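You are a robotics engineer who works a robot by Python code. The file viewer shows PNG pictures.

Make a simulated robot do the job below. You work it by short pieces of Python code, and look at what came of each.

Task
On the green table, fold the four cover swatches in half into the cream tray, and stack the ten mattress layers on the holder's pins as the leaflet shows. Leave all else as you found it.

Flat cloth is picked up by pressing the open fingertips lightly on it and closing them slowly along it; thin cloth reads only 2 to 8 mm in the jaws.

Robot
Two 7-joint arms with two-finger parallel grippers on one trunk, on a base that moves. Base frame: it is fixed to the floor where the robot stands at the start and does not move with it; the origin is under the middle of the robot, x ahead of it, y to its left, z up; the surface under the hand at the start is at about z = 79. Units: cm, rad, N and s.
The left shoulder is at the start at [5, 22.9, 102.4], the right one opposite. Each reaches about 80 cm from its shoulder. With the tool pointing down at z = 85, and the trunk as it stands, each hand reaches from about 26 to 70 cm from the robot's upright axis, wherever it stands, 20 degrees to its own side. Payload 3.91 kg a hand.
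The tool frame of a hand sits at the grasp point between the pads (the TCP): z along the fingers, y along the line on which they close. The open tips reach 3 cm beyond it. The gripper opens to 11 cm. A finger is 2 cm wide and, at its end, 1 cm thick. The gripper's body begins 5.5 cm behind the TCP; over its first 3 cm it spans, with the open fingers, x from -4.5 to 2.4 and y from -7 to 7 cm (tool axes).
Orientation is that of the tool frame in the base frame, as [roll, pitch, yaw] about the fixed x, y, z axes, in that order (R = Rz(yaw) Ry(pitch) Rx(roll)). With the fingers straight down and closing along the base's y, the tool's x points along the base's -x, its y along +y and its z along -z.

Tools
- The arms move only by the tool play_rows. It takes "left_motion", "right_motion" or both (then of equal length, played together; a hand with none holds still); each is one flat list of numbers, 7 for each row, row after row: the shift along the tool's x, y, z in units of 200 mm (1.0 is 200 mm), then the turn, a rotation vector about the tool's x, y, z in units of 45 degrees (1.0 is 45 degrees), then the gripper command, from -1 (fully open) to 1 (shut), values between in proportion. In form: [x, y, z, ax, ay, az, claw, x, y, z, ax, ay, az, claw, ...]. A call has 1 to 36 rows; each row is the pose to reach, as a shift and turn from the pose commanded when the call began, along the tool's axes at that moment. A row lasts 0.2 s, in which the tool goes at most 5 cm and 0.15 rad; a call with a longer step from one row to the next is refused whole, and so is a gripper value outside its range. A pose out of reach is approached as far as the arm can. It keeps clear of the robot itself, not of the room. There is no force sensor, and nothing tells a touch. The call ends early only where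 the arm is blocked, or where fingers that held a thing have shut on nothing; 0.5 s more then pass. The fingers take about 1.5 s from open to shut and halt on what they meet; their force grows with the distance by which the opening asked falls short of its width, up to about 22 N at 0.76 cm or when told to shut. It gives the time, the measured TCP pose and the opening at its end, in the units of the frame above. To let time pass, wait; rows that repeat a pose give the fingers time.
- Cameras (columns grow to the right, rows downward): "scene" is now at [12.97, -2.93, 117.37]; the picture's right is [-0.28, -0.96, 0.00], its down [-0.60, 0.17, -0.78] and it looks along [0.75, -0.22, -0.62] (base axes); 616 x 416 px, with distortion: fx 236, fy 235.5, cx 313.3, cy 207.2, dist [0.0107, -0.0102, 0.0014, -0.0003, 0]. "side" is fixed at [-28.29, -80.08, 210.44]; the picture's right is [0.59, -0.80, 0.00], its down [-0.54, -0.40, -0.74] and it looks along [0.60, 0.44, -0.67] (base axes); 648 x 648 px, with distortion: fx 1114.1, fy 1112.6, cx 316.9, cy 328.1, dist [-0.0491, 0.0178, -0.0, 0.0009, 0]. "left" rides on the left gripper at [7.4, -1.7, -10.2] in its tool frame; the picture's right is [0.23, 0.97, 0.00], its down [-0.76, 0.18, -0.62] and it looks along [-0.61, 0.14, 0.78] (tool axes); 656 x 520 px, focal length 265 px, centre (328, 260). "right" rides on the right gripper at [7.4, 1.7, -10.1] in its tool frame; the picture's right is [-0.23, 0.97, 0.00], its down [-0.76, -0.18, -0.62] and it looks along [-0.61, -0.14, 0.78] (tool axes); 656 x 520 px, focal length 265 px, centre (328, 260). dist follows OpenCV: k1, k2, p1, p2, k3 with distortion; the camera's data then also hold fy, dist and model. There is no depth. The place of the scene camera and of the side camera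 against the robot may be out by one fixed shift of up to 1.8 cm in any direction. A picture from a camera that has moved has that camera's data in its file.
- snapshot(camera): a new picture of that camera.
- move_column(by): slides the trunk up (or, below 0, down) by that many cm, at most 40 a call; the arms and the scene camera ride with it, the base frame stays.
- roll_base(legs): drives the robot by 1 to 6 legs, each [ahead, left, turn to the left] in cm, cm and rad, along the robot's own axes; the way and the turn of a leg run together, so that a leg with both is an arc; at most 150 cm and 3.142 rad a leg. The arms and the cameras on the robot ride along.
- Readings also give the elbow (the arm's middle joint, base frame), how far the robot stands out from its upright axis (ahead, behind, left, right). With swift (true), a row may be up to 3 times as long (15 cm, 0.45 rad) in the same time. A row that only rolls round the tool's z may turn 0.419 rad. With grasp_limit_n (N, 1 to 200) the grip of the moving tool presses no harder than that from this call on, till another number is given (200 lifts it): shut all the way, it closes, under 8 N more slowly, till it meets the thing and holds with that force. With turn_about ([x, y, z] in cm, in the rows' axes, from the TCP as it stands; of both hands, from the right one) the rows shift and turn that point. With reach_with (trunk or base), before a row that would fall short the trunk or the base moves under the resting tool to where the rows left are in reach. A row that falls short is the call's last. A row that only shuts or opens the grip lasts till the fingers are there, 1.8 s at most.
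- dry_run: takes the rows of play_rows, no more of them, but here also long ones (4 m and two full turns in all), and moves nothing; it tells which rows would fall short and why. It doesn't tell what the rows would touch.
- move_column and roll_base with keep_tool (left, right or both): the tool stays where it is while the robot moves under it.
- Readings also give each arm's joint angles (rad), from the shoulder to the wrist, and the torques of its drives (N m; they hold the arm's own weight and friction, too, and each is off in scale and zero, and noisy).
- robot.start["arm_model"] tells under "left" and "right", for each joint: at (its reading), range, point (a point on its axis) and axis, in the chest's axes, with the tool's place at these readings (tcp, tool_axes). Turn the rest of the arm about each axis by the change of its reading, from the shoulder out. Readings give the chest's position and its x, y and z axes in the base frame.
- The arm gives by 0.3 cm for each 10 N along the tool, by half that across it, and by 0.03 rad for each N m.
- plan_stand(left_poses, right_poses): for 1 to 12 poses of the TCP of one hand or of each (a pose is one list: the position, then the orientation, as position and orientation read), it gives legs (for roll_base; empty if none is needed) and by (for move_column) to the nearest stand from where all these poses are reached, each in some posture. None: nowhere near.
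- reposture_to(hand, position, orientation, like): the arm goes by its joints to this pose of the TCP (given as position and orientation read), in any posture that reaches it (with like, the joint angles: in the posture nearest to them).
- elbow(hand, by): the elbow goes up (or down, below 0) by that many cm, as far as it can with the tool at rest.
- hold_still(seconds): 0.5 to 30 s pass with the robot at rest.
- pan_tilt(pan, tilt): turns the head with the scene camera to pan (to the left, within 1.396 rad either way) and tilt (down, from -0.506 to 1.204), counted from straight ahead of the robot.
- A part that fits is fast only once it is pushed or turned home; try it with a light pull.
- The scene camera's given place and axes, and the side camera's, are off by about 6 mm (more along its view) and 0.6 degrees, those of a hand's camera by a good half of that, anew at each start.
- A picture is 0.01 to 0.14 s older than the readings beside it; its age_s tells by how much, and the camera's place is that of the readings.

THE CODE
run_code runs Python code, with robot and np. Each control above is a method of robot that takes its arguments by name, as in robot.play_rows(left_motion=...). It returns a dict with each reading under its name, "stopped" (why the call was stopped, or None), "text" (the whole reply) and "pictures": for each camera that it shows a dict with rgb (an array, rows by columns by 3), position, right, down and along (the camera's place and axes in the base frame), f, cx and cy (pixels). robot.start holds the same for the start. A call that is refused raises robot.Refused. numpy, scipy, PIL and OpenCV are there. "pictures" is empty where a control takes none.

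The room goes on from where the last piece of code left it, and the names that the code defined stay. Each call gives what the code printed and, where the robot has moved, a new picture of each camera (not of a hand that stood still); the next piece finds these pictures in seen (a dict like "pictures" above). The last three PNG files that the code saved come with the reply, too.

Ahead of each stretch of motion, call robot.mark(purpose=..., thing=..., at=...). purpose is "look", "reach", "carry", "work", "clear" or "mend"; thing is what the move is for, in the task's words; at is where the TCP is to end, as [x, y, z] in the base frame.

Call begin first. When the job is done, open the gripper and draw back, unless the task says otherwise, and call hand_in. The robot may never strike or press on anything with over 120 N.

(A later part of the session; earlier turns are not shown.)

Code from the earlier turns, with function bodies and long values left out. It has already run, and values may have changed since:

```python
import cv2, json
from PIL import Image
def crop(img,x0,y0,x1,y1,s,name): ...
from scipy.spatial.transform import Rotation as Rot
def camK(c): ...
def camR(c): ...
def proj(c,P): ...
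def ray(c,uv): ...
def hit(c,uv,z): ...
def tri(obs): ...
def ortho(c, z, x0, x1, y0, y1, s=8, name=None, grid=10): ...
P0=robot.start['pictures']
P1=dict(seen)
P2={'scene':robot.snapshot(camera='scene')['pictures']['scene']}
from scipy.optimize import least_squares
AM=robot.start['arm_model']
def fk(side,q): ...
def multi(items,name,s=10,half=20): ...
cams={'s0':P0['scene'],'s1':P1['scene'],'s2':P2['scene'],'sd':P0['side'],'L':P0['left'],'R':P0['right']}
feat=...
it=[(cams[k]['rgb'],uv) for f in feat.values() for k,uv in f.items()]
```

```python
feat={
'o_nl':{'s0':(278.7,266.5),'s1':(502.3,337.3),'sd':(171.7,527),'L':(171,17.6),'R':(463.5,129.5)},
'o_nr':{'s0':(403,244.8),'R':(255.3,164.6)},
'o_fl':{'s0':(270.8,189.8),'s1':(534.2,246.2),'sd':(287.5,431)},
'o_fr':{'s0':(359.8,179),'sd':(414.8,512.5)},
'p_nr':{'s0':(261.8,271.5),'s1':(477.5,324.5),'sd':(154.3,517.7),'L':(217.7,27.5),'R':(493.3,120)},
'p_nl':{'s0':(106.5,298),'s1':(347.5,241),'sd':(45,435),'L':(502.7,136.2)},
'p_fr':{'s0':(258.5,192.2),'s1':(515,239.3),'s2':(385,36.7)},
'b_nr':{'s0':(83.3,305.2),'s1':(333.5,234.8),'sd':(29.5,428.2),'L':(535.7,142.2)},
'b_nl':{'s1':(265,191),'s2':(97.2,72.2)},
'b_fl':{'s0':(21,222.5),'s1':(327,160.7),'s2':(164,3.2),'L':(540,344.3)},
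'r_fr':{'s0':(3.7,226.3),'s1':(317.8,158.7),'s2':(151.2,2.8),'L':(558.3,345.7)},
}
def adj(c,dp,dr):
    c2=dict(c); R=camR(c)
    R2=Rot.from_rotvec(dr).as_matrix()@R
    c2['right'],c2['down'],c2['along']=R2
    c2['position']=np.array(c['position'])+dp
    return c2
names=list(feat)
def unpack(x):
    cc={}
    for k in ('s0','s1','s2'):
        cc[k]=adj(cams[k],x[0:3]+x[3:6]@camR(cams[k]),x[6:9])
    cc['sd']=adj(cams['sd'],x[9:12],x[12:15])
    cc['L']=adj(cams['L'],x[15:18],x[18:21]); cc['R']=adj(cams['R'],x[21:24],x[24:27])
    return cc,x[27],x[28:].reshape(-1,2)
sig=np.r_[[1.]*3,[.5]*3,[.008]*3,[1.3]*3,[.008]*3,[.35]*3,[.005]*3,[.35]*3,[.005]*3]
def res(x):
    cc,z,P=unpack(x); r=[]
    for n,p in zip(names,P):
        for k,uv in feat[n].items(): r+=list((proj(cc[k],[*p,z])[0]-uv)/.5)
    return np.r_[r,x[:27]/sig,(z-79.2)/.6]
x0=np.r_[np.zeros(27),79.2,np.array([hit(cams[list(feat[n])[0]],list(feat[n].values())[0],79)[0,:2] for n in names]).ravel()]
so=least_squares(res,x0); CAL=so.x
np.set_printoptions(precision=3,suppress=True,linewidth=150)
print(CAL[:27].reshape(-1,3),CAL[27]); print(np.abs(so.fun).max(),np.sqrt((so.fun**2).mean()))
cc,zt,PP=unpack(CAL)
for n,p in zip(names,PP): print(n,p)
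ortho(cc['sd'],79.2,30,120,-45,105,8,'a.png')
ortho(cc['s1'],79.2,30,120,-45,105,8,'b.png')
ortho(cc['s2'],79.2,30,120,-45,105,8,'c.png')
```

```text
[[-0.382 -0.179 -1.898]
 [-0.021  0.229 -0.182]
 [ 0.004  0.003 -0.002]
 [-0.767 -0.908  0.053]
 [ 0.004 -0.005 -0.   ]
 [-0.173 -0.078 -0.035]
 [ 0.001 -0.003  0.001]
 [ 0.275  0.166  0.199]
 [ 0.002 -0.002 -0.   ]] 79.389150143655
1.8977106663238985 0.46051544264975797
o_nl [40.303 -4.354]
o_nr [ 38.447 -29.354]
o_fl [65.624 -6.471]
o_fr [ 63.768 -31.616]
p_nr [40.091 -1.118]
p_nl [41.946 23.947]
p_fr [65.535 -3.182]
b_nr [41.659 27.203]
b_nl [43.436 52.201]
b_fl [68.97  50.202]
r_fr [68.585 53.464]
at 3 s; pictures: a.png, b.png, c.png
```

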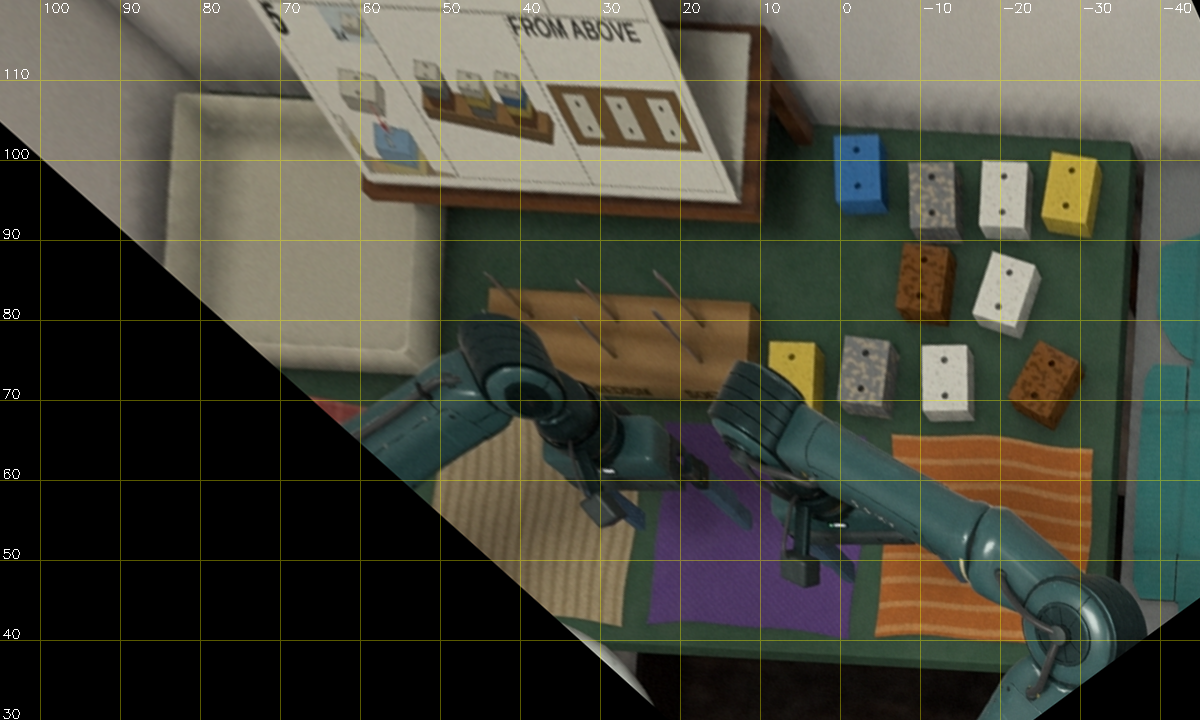

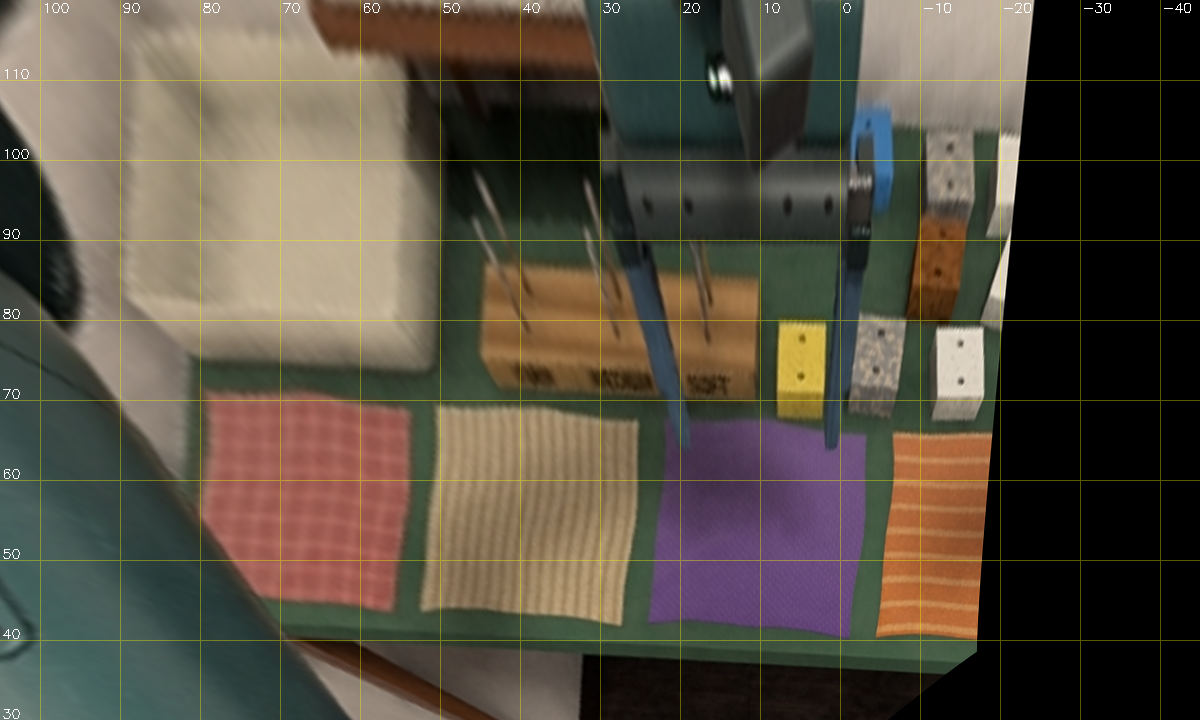

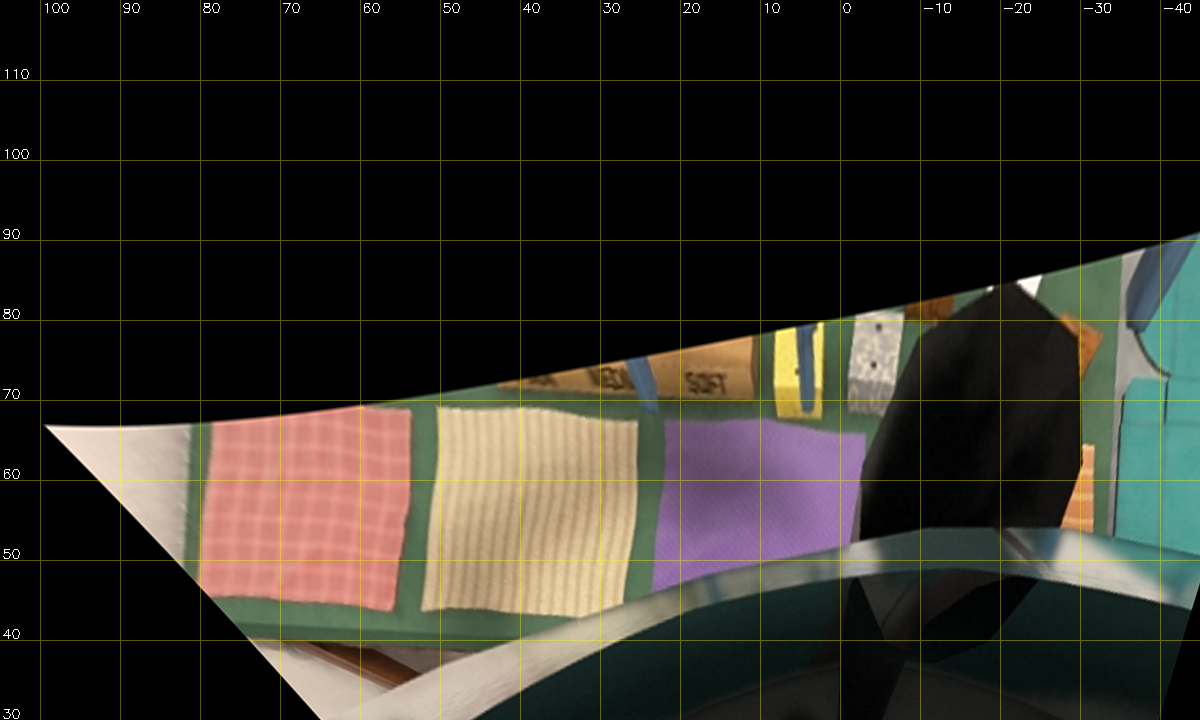

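```python
def gam(img,g=.55): return (255*(img/255.)**g).astype(np.uint8)
crop(gam(P1['scene']['rgb']),100,160,400,416,4,'a.png')
crop(gam(P0['side']['rgb']),0,480,260,648,5,'b.png')
ortho(dict(cc['s1'],rgb=gam(cc['s1']['rgb'])),0,0,150,-60,140,6,'c.png')
```

```text
at 3 s; pictures: a.png, b.png, c.png
```

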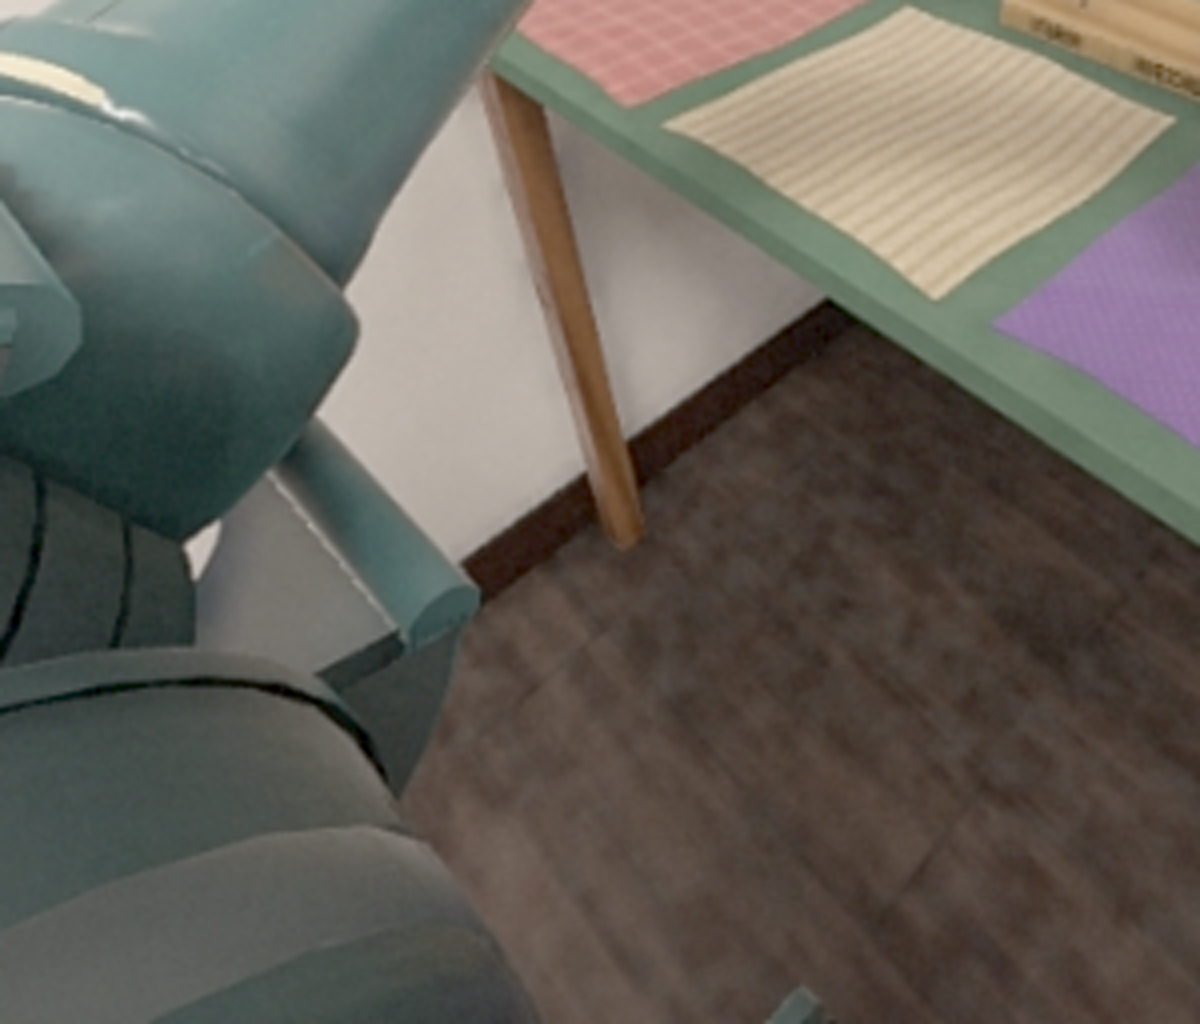

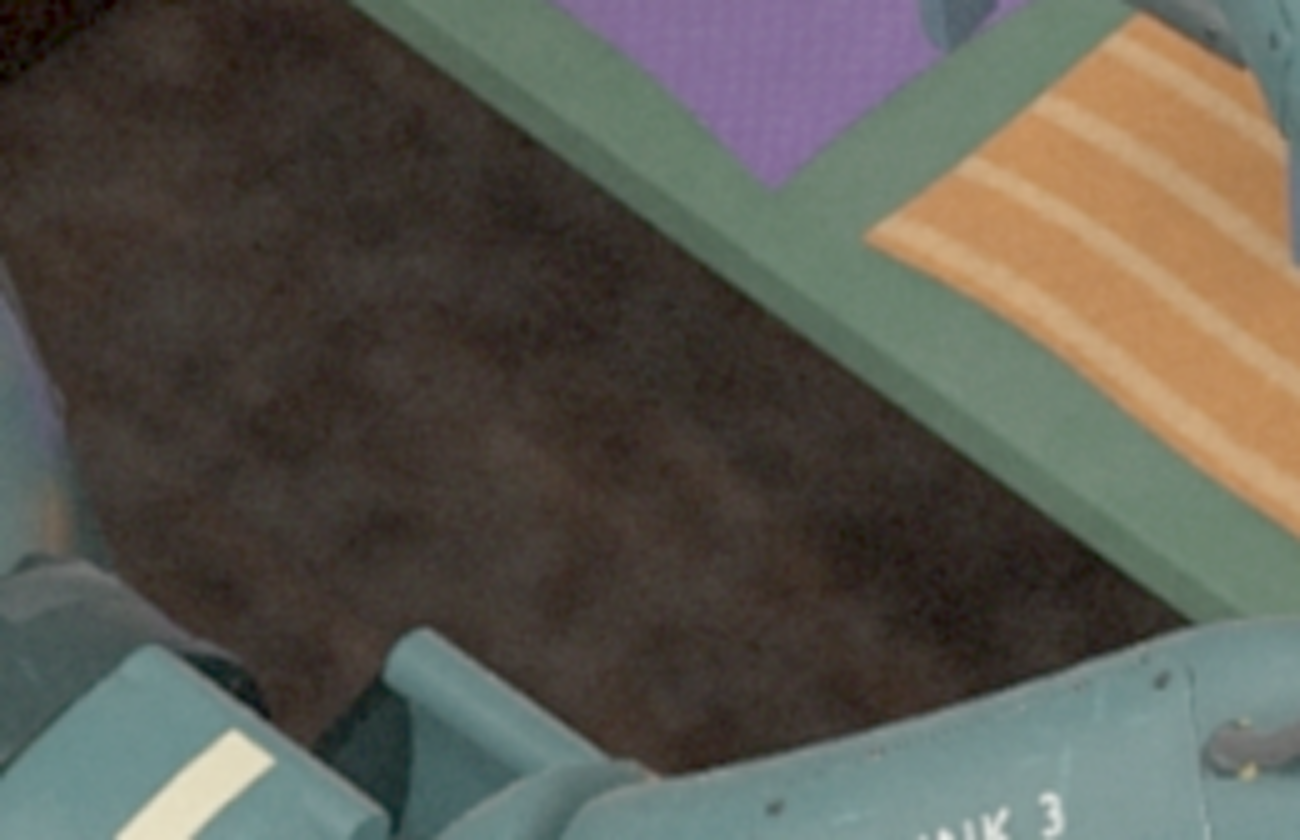

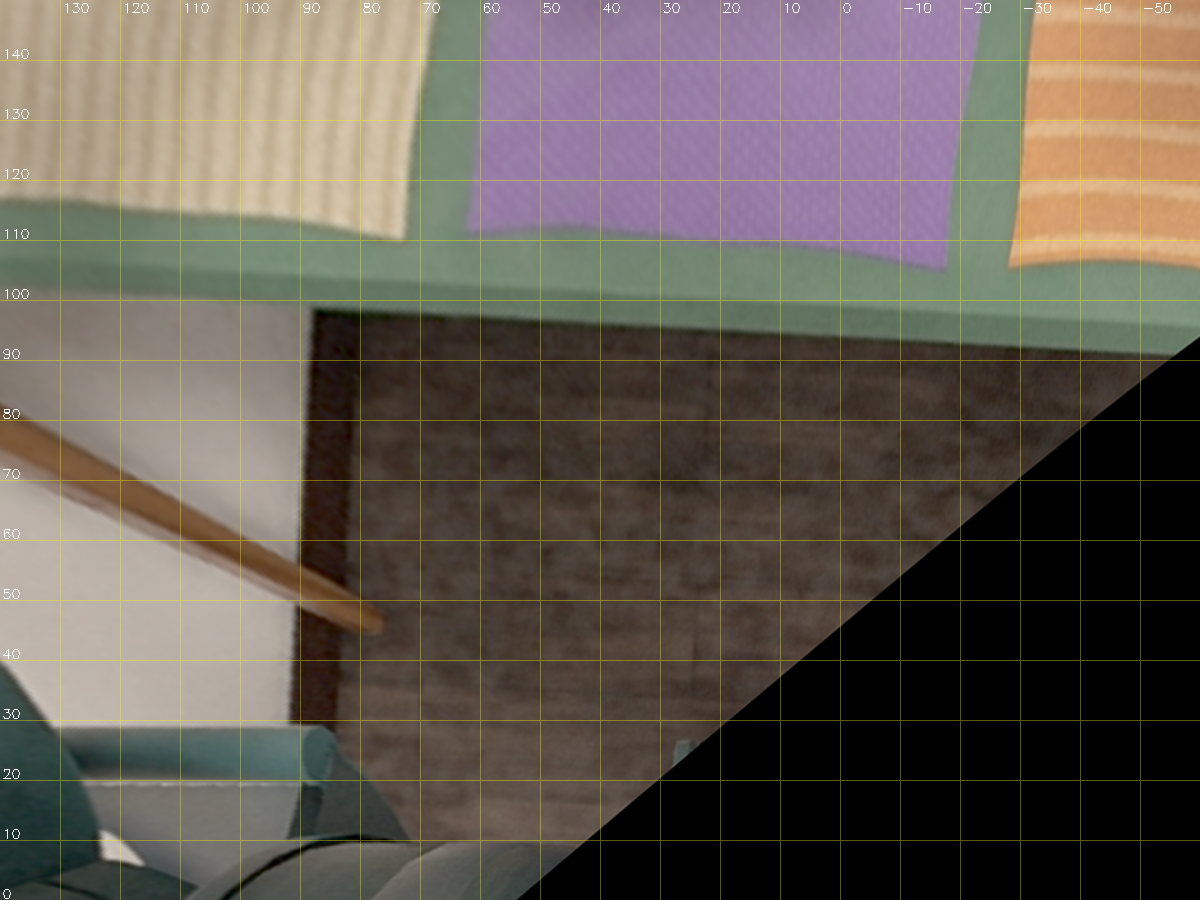

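```python
def cropg(img,x0,y0,x1,y1,s,name,g=10):
    c=cv2.resize(img[y0:y1,x0:x1],None,fx=s,fy=s,interpolation=cv2.INTER_CUBIC)
    for x in range(int(np.ceil(x0/g))*g,x1,g):
        X=int((x-x0+.5)*s); cv2.line(c,(X,0),(X,8),(255,255,0),1); cv2.putText(c,str(x),(X-12,20),0,.38,(255,255,0),1)
        for y in range(int(np.ceil(y0/g))*g,y1,g):
            cv2.circle(c,(X,int((y-y0+.5)*s)),1,(255,255,0),-1)
    for y in range(int(np.ceil(y0/g))*g,y1,g):
        Y=int((y-y0+.5)*s); cv2.line(c,(0,Y),(8,Y),(255,255,0),1); cv2.putText(c,str(y),(10,Y+4),0,.38,(255,255,0),1)
    Image.fromarray(c).save(name)
cropg(P0['side']['rgb'],0,20,280,380,4,'a.png',20)
cropg(P1['scene']['rgb'],270,10,480,210,6,'b.png')
cropg(P0['scene']['rgb'],0,0,240,230,5,'c.png')
```

```text
at 3 s; pictures: a.png, b.png, c.png
```

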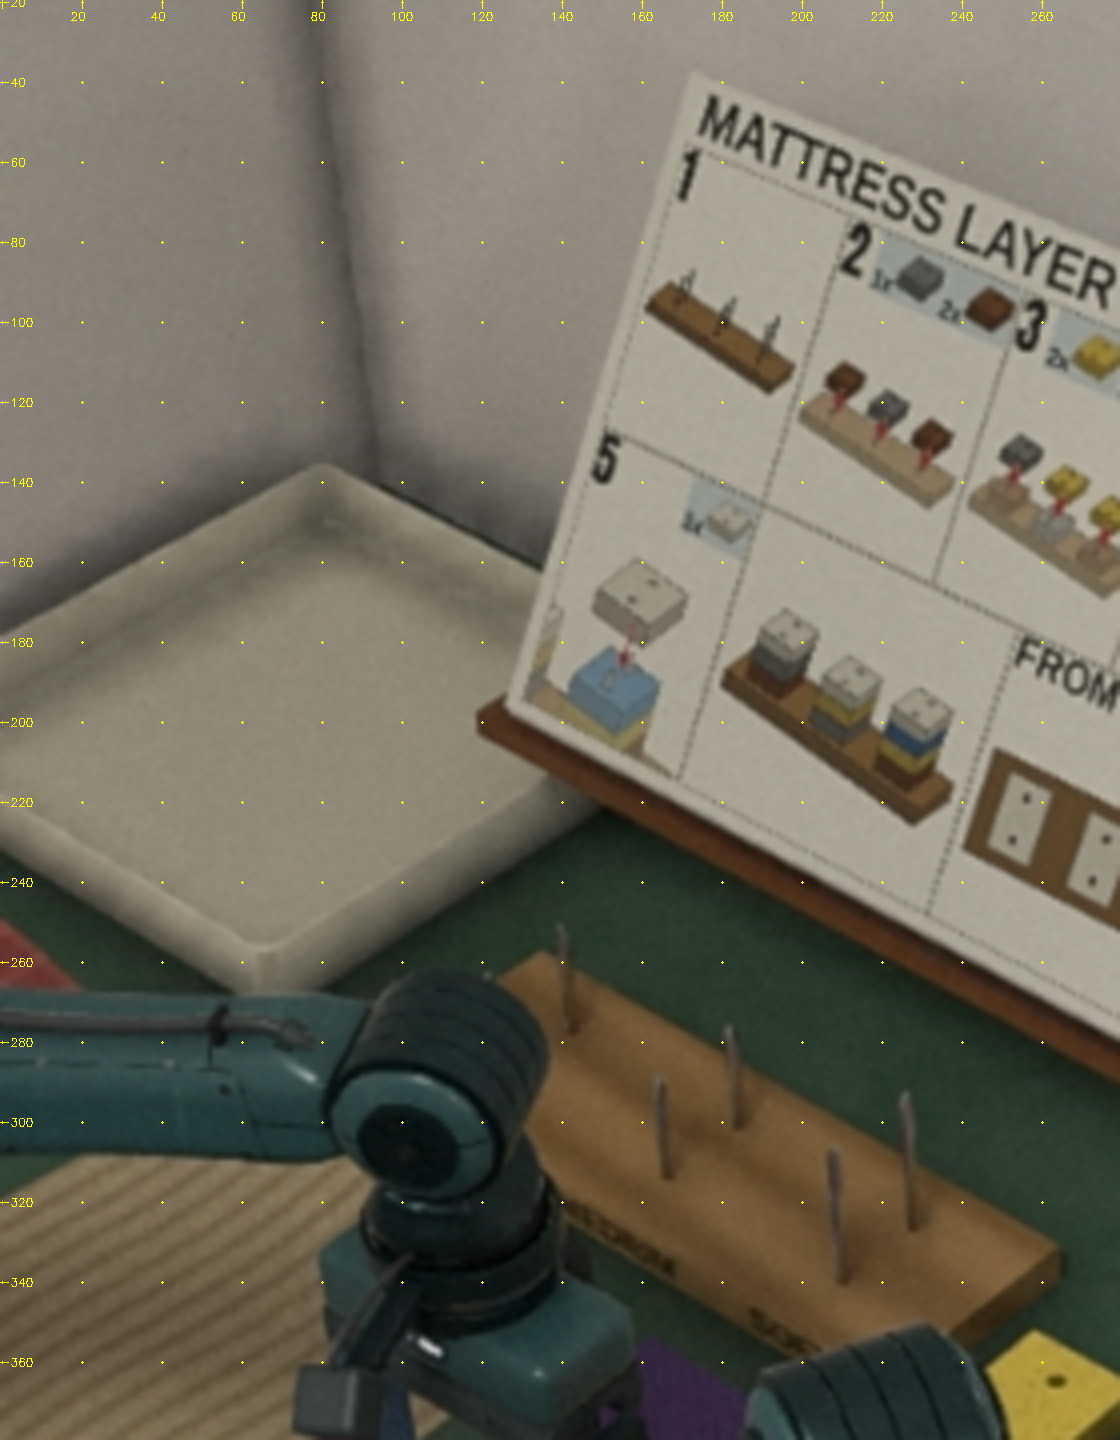

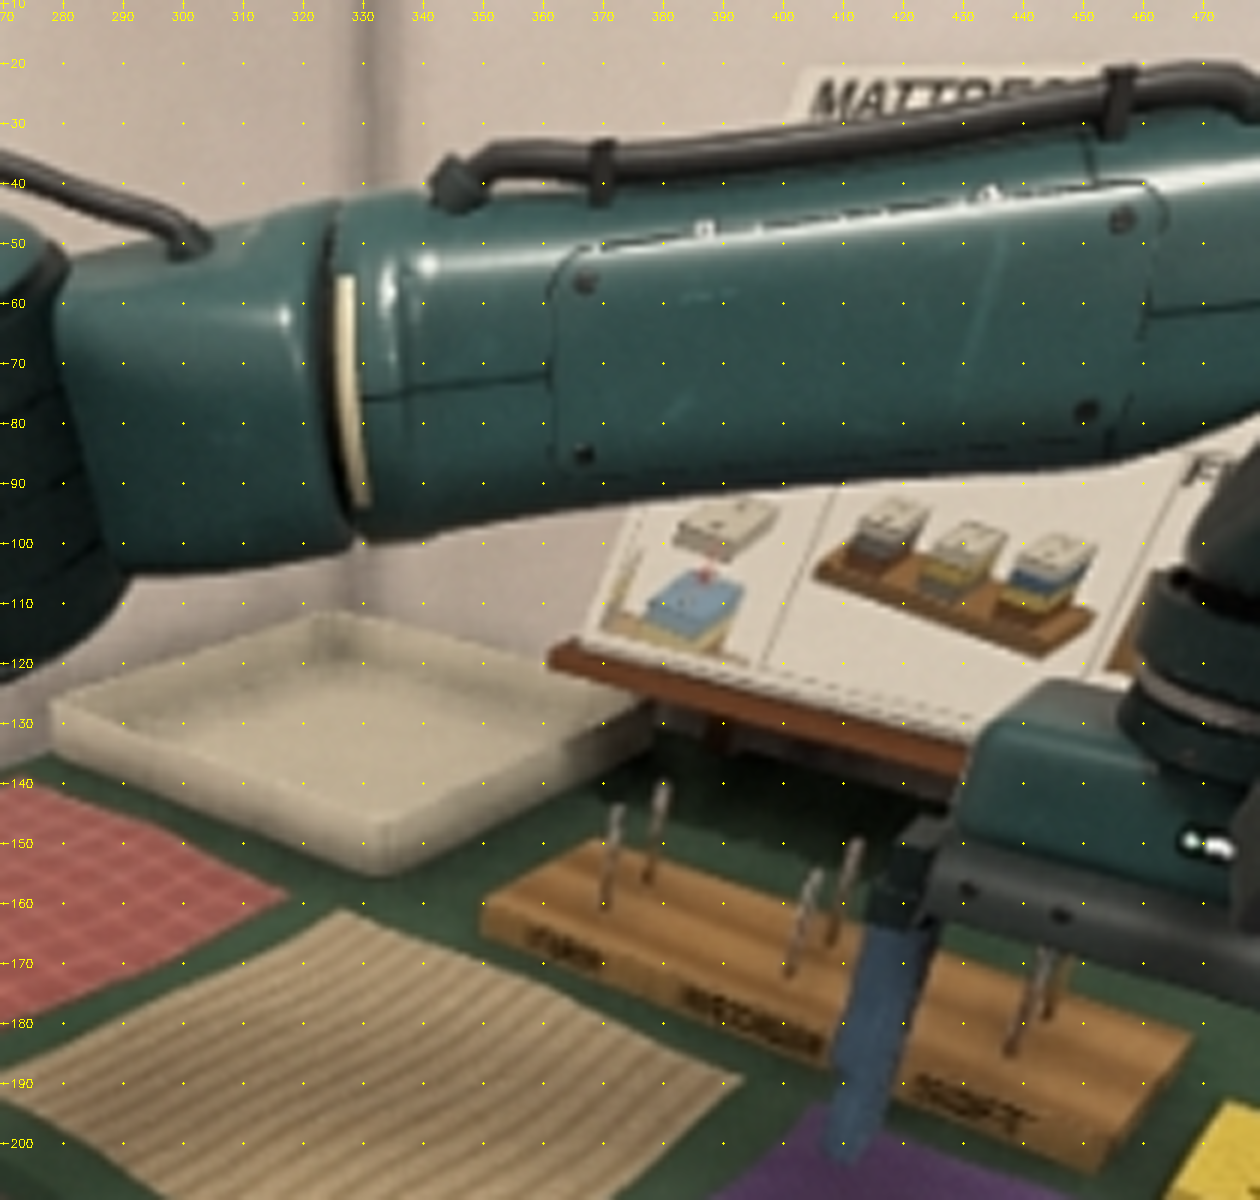

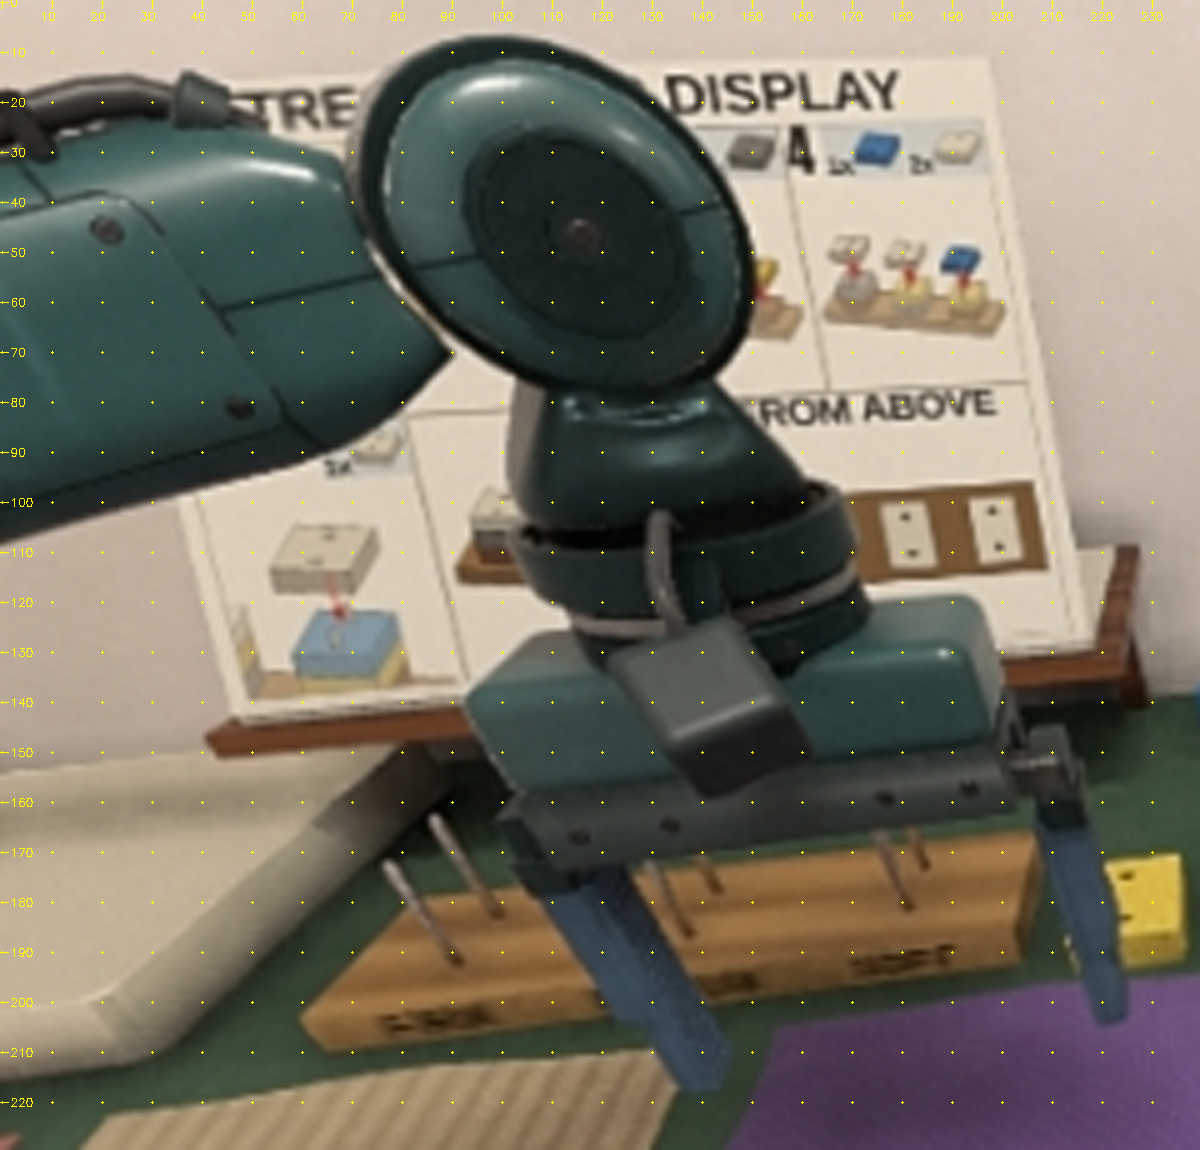

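```python
f2={
'tray_nr_top':{'sd':(64.5,257),'s1':(334,146),'s0':(19,199.5)},
'tray_fl_top':{'sd':(80,135.5),'s1':(324,111.5)},
'shelf_nl_top':{'sd':(119,198),'s1':(361,118),'s0':(41,146.5)},
'leaf_bl':{'sd':(125.5,196),'s1':(366.5,116),'s0':(46.5,143.7)},
'leaf_tl':{'sd':(173,37.5),'s1':(404,20.5)},
'leaf_tr':{'sd':(361.5,116.5),'s0':(197,11)},
'leaf_br':{'sd':(302,290),'s0':(218,129)},
'pinLf_top':{'sd':(139.8,251),'s1':(380,139.5),'s0':(86.5,162.5)},
'pinLf_bot':{'sd':(142.5,277.5),'s1':(377.7,156.7),'s0':(99.5,183)},
'pinLn_top':{'sd':(121,263),'s1':(372.5,143.5),'s0':(77,171.7)},
'pinLn_bot':{'s1':(370.3,161),'s0':(91.5,192.5)},
'pinMf_top':{'sd':(181.7,276),'s1':(412.5,149.5)},
'pinMf_bot':{'sd':(184,301.5),'s1':(408,167),'s0':(143.3,177.7)},
'pinMn_top':{'sd':(164,288.7),'s1':(405.5,154.3)},
'pinMn_bot':{'sd':(166.5,314),'s1':(401,172.3),'s0':(138,186.7)},
'pinRf_bot':{'sd':(227.7,326.7),'s1':(444,179.3),'s0':(184.5,173)},
'pinRn_bot':{'sd':(210.3,340),'s1':(437.5,185.3),'s0':(181.5,181.3)},
'hold_fl':{'sd':(135,257.3),'s1':(368,149.3),'s0':(81,181.7)},
'hold_fr':{'sd':(264.5,331),'s1':(468.3,182),'s0':(207.5,166)},
}
TH=-0.043
def uvw(P): 
    P=np.array(P,float);return np.array([P[0]*np.cos(TH)+P[1]*np.sin(TH),-P[0]*np.sin(TH)+P[1]*np.cos(TH),P[2]])
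for n,f in f2.items():
    P,e=tri([(cc[k],uv) for k,uv in f.items()]); print(n,P,uvw(P),np.abs(e).max())
print('tray nl top',hit(cc['s1'],(278,127),83.2),'tray fr',hit(cc['s1'],(378,126.5),83.2))
r=robot.dry_run(left_motion=[0,0,0,0,0,2,-1]); print(r)
print(robot.plan_stand(left_poses=[[90,74,84,np.pi,0,np.pi/2]],right_poses=[[90,57,84,np.pi,0,np.pi/2]]))
```

```text
tray_nr_top [72.77  50.21  83.414] [70.545 53.292 83.414] 0.5
tray_fl_top [104.583  78.988  82.737] [101.091  83.411  82.737] 1.5
shelf_nl_top [85.914 48.207 90.106] [83.762 51.855 90.106] 0.6
leaf_bl [86.291 46.688 90.836] [84.204 50.354 90.836] 0.6
leaf_tl [101.321  45.695 117.019] [ 99.263  50.009 117.019] 0.8
leaf_tr [ 99.348   3.843 116.906] [ 99.091   8.11  116.906] 0.4
leaf_br [84.505  4.694 90.376] [84.225  8.322 90.376] 0.1
pinLf_top [78.975 36.81  87.274] [77.319 40.171 87.274] 0.5
pinLf_bot [78.456 36.473 81.608] [76.816 39.812 81.608] 0.3
pinLn_top [74.409 37.015 87.322] [72.749 40.18  87.322] 0.5
pinLn_bot [74.473 36.98  81.419] [72.814 40.147 81.419] 0.3
pinMf_top [78.203 26.182 87.127] [77.005 29.52  87.127] 0.2
pinMf_bot [77.93  25.999 81.606] [76.741 29.325 81.606] 0.5
pinMn_top [73.854 26.419 87.087] [72.651 29.569 87.087] 0.3
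pinMn_bot [73.659 26.306 81.495] [72.46  29.448 81.495] 0.4
pinRf_bot [77.377 15.512 81.598] [76.639 18.824 81.598] 0.6
pinRn_bot [73.101 15.823 81.517] [72.353 18.951 81.517] 0.7
hold_fl [82.579 42.485 80.89 ] [80.676 45.995 80.89 ] 1.0
hold_fr [80.57   9.896 81.284] [80.07  13.35  81.284] 0.6
tray nl top [[74.423 79.462 83.2  ]] tray fr [[100.793  48.523  83.2  ]]
{'stopped': None, 'text': 'every row is in reach', 'every row is in reach': '', 'pictures': {}}
{'stopped': None, 'text': 'legs: None\nby: None', 'legs': None, 'by': None, 'pictures': {}}
at 3 s; pictures: scene, side
```

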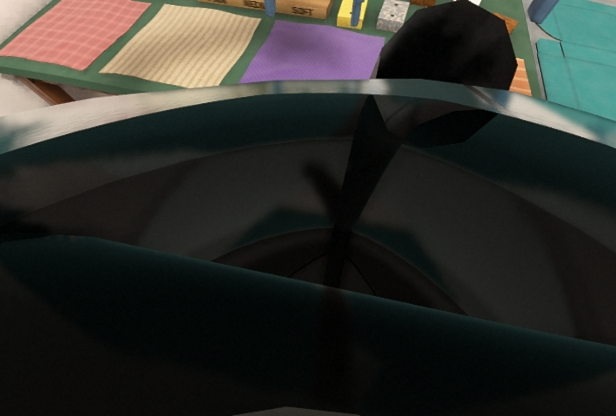

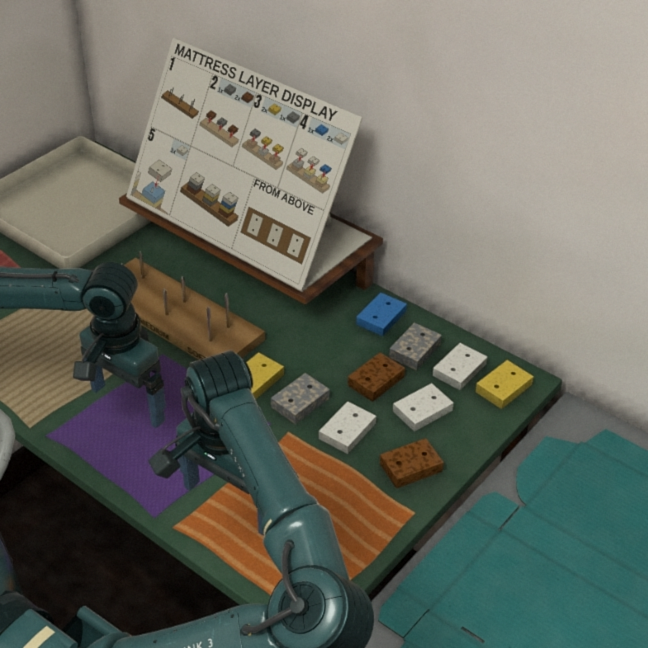

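```python
RT=Rot.from_rotvec([0,0,TH]).as_matrix()   # room->base
def W(u,v,z): return RT@np.array([u,v,z],float)
# wall corner
a=hit(cc['sd'],[(86,80),(93,135)],90); print('sd',a)
def line2(c,uv): 
    r=ray(c,uv)[0]; return np.array(c['position'])[:2],r[:2]
p1,d1=line2(cc['sd'],(93,135));p2,d2=line2(cc['s1'],(330,105))
t=np.linalg.solve(np.c_[d1,-d2],p2-p1);print('corner',uvw([*(p1+d1*t[0]),0]))
for n,k,uv in [('o_nl',0,0)]: pass
FP=dict(zip(names,PP))
for n in names: print(n,uvw([*FP[n],79.4]))
print('r_nl',uvw(hit(cc['s2'],(-1,55),79.4)[0]),'r_nr',uvw(hit(cc['s2'],(83,69.5),79.4)[0]),'r_fl',uvw(hit(cc['s1'],(273.5,139.5),79.4)[0]),'b_fr',uvw(hit(cc['s1'],(393.7,189.3),79.4)[0]),'p_fl',uvw(hit(cc['s0'],(155.5,204.5),79.4)[0]))
ST={'r':robot.start}
def upd(r):
    if 'left_position' in r: ST['r']=r
    return r
def pose(side):
    r=ST['r']; return np.array(r[side+'_position'],float),Rot.from_euler('xyz',r[side+'_orientation']).as_matrix()
def Rdown(yaw):  # yaw 0: camera toward the robot, closing along base y
    return Rot.from_rotvec([0,0,yaw]).as_matrix()@np.diag([-1.,1,-1])
def g_of(w): return float(np.clip(1-2*w/11.0,-1,1))
def rows_from(side,poses,ref=None):
    p0,R0=ref if ref is not None else pose(side); out=[]
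    for p,R,g in poses:
        out+=list(R0.T@(p-p0)/20)+list(Rot.from_matrix(R0.T@R).as_rotvec()/(np.pi/4))+[g]
    return [float(x) for x in out]
from scipy.spatial.transform import Slerp
def lin(side,p1,R1,g,n):
    p0,R0=pose(side); s=Slerp([0,1],Rot.from_matrix([R0,R1]))
    return [(p0+(p1-p0)*t,s(t).as_matrix(),g) for t in np.linspace(0,1,n+1)[1:]]
oc=np.mean([FP[k] for k in ('o_nl','o_nr','o_fl','o_fr')],0); print(oc)
for sep in (23,22,21,20,18):
    e=np.array([0.07,1,0]);e/=np.linalg.norm(e)
    pl=np.r_[oc,83]+e*sep/2; pr=np.r_[oc,83]-e*sep/2
    r=robot.dry_run(left_motion=rows_from('left',lin('left',pl,Rdown(np.pi/2-.07),0,14)),right_motion=rows_from('right',lin('right',pr,Rdown(-np.pi/2-.07),0,14)))
    print(sep,r['text'])
```

```text
sd [[113.439  84.269  90.   ]
 [ 98.608  67.433  90.   ]]
corner [104.724  83.167   0.   ]
o_nl [40.453 -2.617 79.4  ]
o_nr [ 39.674 -27.674  79.4  ]
o_fl [65.842 -3.644 79.4  ]
o_fr [ 65.068 -28.845  79.4  ]
p_nr [40.102  0.606 79.4  ]
p_nl [40.877 25.728 79.4  ]
p_fr [65.611 -0.362 79.4  ]
b_nr [40.451 28.969 79.4  ]
b_nl [41.152 54.02  79.4  ]
b_fl [66.748 53.121 79.4  ]
r_fr [66.223 56.363 79.4  ]
r_nl [41.848 80.514 79.4  ] r_nr [41.208 57.449 79.4  ] r_fl [67.042 81.365 79.4  ] b_fr [65.961 27.998 79.4  ] p_fl [66.382 24.611 79.4  ]
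[ 52.036 -17.949]
23 every row is in reach
22 every row is in reach
21 every row is in reach
20 every row is in reach
18 every row is in reach
at 3 s; pictures: scene, side
```

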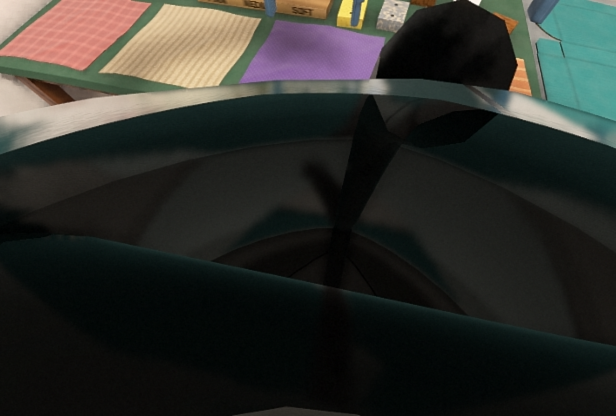

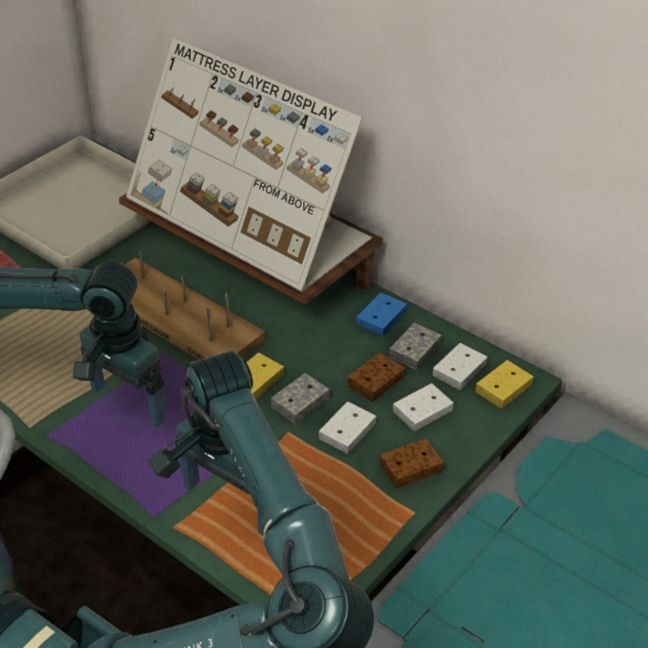

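```python
def chest(r=None):
    r=r or ST['r']; return np.array(r['chest position'],float),np.array(r['chest axes'],float).T
def chest_at(u,v,head,z=102.4):
    return W(u,v,z),Rot.from_rotvec([0,0,head+TH]).as_matrix()
def ik(side,p,R,q0,ch=None,elbow_z=None,w=0.02):
    c,Rc=ch or chest(); pl=Rc.T@(p-c); Rl=Rc.T@R
    rg=np.array(AM[side]['range']); q0=np.clip(q0,rg[:,0]+1e-3,rg[:,1]-1e-3)
    def f(q):
        t,Rt,pts=fk(side,q)
        r=[t-pl,20*Rot.from_matrix(Rt.T@Rl).as_rotvec(),w*(q-q0)]
        if elbow_z is not None: r.append([0.1*(pts[3,2]+c[2]-elbow_z)])
        return np.concatenate(r)
    s=least_squares(f,q0,bounds=(rg[:,0],rg[:,1]))
    t,Rt,pts=fk(side,s.x)
    return s.x,np.linalg.norm(s.fun[:6]),pts@Rc.T+c
qr=np.array(ST['r']['right_joint angles'])
qf=qr.copy();qf[4]+=np.pi;qf[5]*=-1;qf[6]=-0.5
pr=np.array([51.4,-26.9,92]);Rg=Rdown(np.pi/2-.07)
q,e,pts=ik('right',pr,Rg,qf,elbow_z=112);print(q,e,pts[3])
for t in np.linspace(0,1,9):
    tt,Rt,pp=fk('right',qr+(q-qr)*t);print(round(t,2),tt+[0,0,102.4],Rt[:,2],pp[5]+[0,0,102.4])
QR=q
ql=np.array(ST['r']['left_joint angles'])
q,e,pts=ik('left',np.array([52.6,-10.2,92]),Rg,ql);print(q,e,pts[3])
q,e,pts=ik('left',np.array([52.6,-10.2,82]),Rg,q);print(q,e,pts[3])
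```

```text
[ 2.029  0.78  -1.986  1.501  1.896 -1.516 -0.856] 1.8782327581215576e-05 [ 26.29  -43.408 112.   ]
0.0 [ 36.823 -19.884 102.402] [-0.004 -0.003 -1.   ] [ 36.911 -19.834 121.401]
0.12 [ 36.515 -10.744 104.436] [-0.133  0.514 -0.848] [ 39.039 -20.503 120.541]
0.25 [ 39.583  -4.579 110.525] [-0.08   0.877 -0.474] [ 41.101 -21.239 119.533]
0.38 [ 46.84   -3.506 116.544] [ 0.198  0.975 -0.097] [ 43.081 -22.04  118.386]
0.5 [ 56.051  -7.513 118.269] [0.583 0.81  0.061] [ 44.967 -22.902 117.111]
0.62 [ 63.187 -14.461 113.945] [ 0.865  0.493 -0.094] [ 46.749 -23.822 115.722]
0.75 [ 64.821 -21.253 105.323] [ 0.863  0.187 -0.469] [ 48.417 -24.797 114.231]
0.88 [ 60.142 -25.527  96.611] [ 0.536  0.016 -0.844] [ 49.963 -25.823 112.652]
1.0 [ 51.38 -26.9   92.  ] [ 0.  0. -1.] [ 51.381 -26.896 111.   ]
[ 1.787 -0.253 -1.661  0.709  1.817 -1.636  2.461] 4.708880896850516e-05 [ 33.882  13.201 108.554]
[ 1.622 -0.233 -1.749  0.776  1.742 -1.474  2.497] 8.868994300489163e-06 [ 34.706  13.825 103.562]
at 3 s; pictures: none, as the robot has not moved
```

```python
def ease(t): return t*t*(3-2*t)
def path(p0,R0,wps,g0=None):
    pass
def seg(p0,R0,g0,p1,R1,g1,n,e=True):
    s=Slerp([0,1],Rot.from_matrix([R0,R1])); out=[]
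    for t in np.linspace(0,1,n+1)[1:]:
        k=(0.5*ease(t)+0.5*t) if e else t
        out.append((p0+(p1-p0)*k,s(k).as_matrix(),g0+(g1-g0)*k))
    return out
def nrows(p0,R0,p1,R1,v=3.5,w=.11):
    return int(max(2,np.ceil(np.linalg.norm(p1-p0)/v),np.ceil(Rot.from_matrix(R0.T@R1).magnitude()/w)))
def show(r=None):
    r=r or ST['r']
    for s in ('left','right'):
        print(s,uvw(r[s+'_position']),np.array(r[s+'_orientation']),'w',r[s+'_gripper_width'],'elb',uvw(r[s+'_elbow']))
        print('   q',np.array(r[s+'_joint angles']),'tau',np.array(r[s+'_joint torques']))
    print('t',r['t'],'chest',uvw(r['chest position']),'head',np.arctan2(r['chest axes'][0][1],r['chest axes'][0][0])-TH,'out',r['stands out'],'stopped',r['stopped'])
def play(L=None,R=None,refL=None,refR=None,**kw):
    a={}
    if L is not None: a['left_motion']=rows_from('left',L,refL)
    if R is not None: a['right_motion']=rows_from('right',R,refR)
    r=upd(robot.play_rows(**a,**kw))
    if r['stopped']: print('STOPPED',r['text'])
    return r
def dry(L=None,R=None):
    a={}
    if L is not None: a['left_motion']=rows_from('left',L)
    if R is not None: a['right_motion']=rows_from('right',R)
    return robot.dry_run(**a)['text']
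def eul(R): return [float(x) for x in Rot.from_matrix(R).as_euler('xyz')]
robot.mark(purpose='reach',thing='orange cover swatch',at=[51.4,-26.9,82.2])
upd(robot.pan_tilt(pan=-0.33,tilt=0.65))
r=upd(robot.reposture_to(hand='right',position=[51.4,-26.9,92],orientation=eul(Rg),like=[float(x) for x in QR]))
print(r['text'])
```

```text
t: 9.9
left_position: [47.05, 8.77, 94.93]
left_orientation: [-3.138, -0.005, 3.138]
left_gripper_width: 11.01
left_joint angles: [1.831, 0.459, -1.562, 1.574, 1.812, -1.693, 1.126]
left_joint torques: [14.52, -0.1, 5.0, -1.69, -0.1, -0.07, 0.31]
left_elbow: [32.71, 34.9, 109.8]
right_position: [51.46, -26.92, 92.05]
right_orientation: [3.14, 0.002, -1.644]
right_gripper_width: 11.01
right_joint angles: [2.011, 0.782, -1.958, 1.494, 1.885, -1.531, -0.853]
right_joint torques: [13.51, -1.58, 6.44, -1.73, 0.1, 0.05, 0.09]
right_elbow: [26.39, -43.41, 111.6]
trunk travel left (down, up): [-24.4, 25.9]
robot x, y, heading: [0.17, 0.2, -0.006]
stands out: [59.0, 30.0, 41.0, 50.0]
chest position: [0.03, -0.0, 102.42]
chest axes: [[1.0, 0.0, -0.0001], [0.0, 1.0, 0.0], [0.0001, 0.0, 1.0]]
head pan, tilt: [-0.328, 0.648]
at 10 s; pictures: scene, right, side
```

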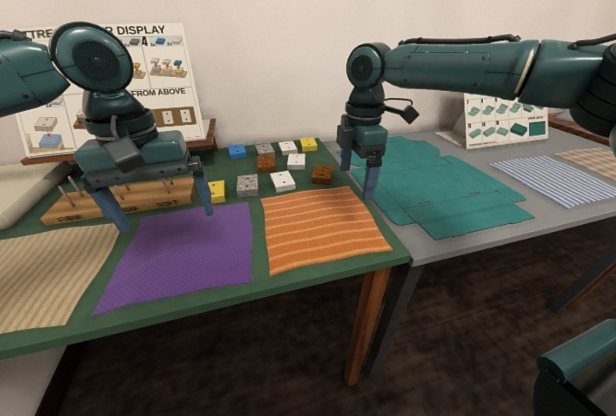

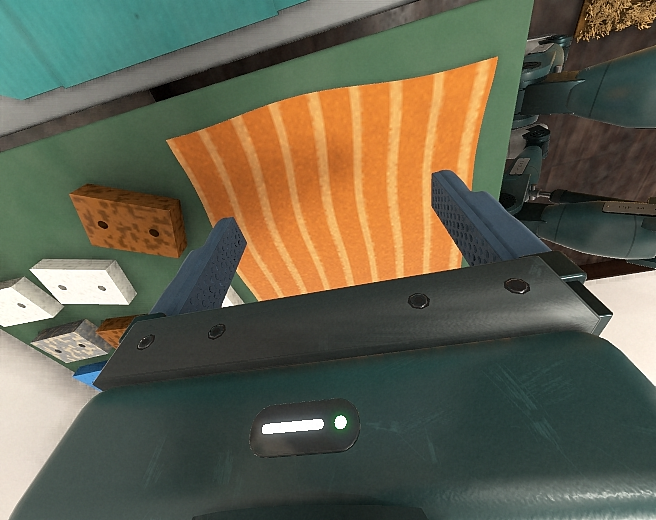

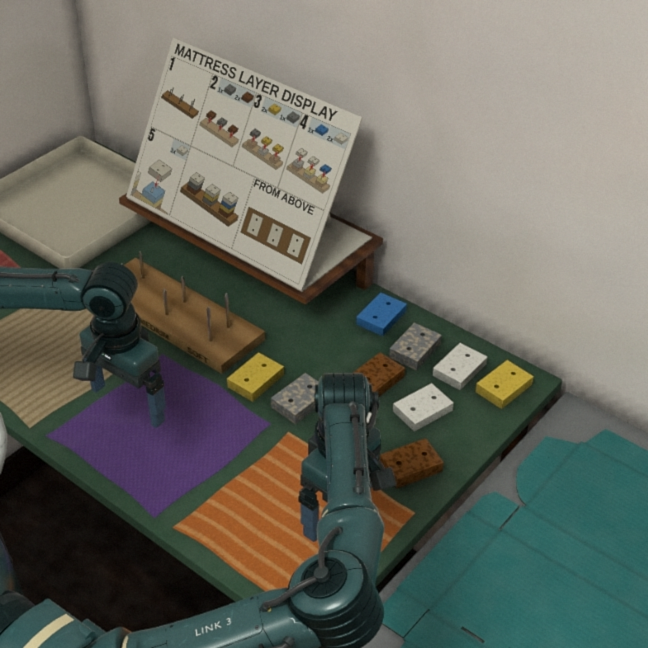

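```python
P3=dict(seen)
cropg(gam(P3['right']['rgb'],.6),490,0,656,300,4,'a.png',20)
ortho(dict(P3['right'],rgb=gam(P3['right']['rgb'],.6)),0,-120,60,-120,120,5,'b.png')
ortho(P3['right'],79.3,35,80,-40,5,20,'c.png',grid=5)
```

```text
at 10 s; pictures: a.png, b.png, c.png
```

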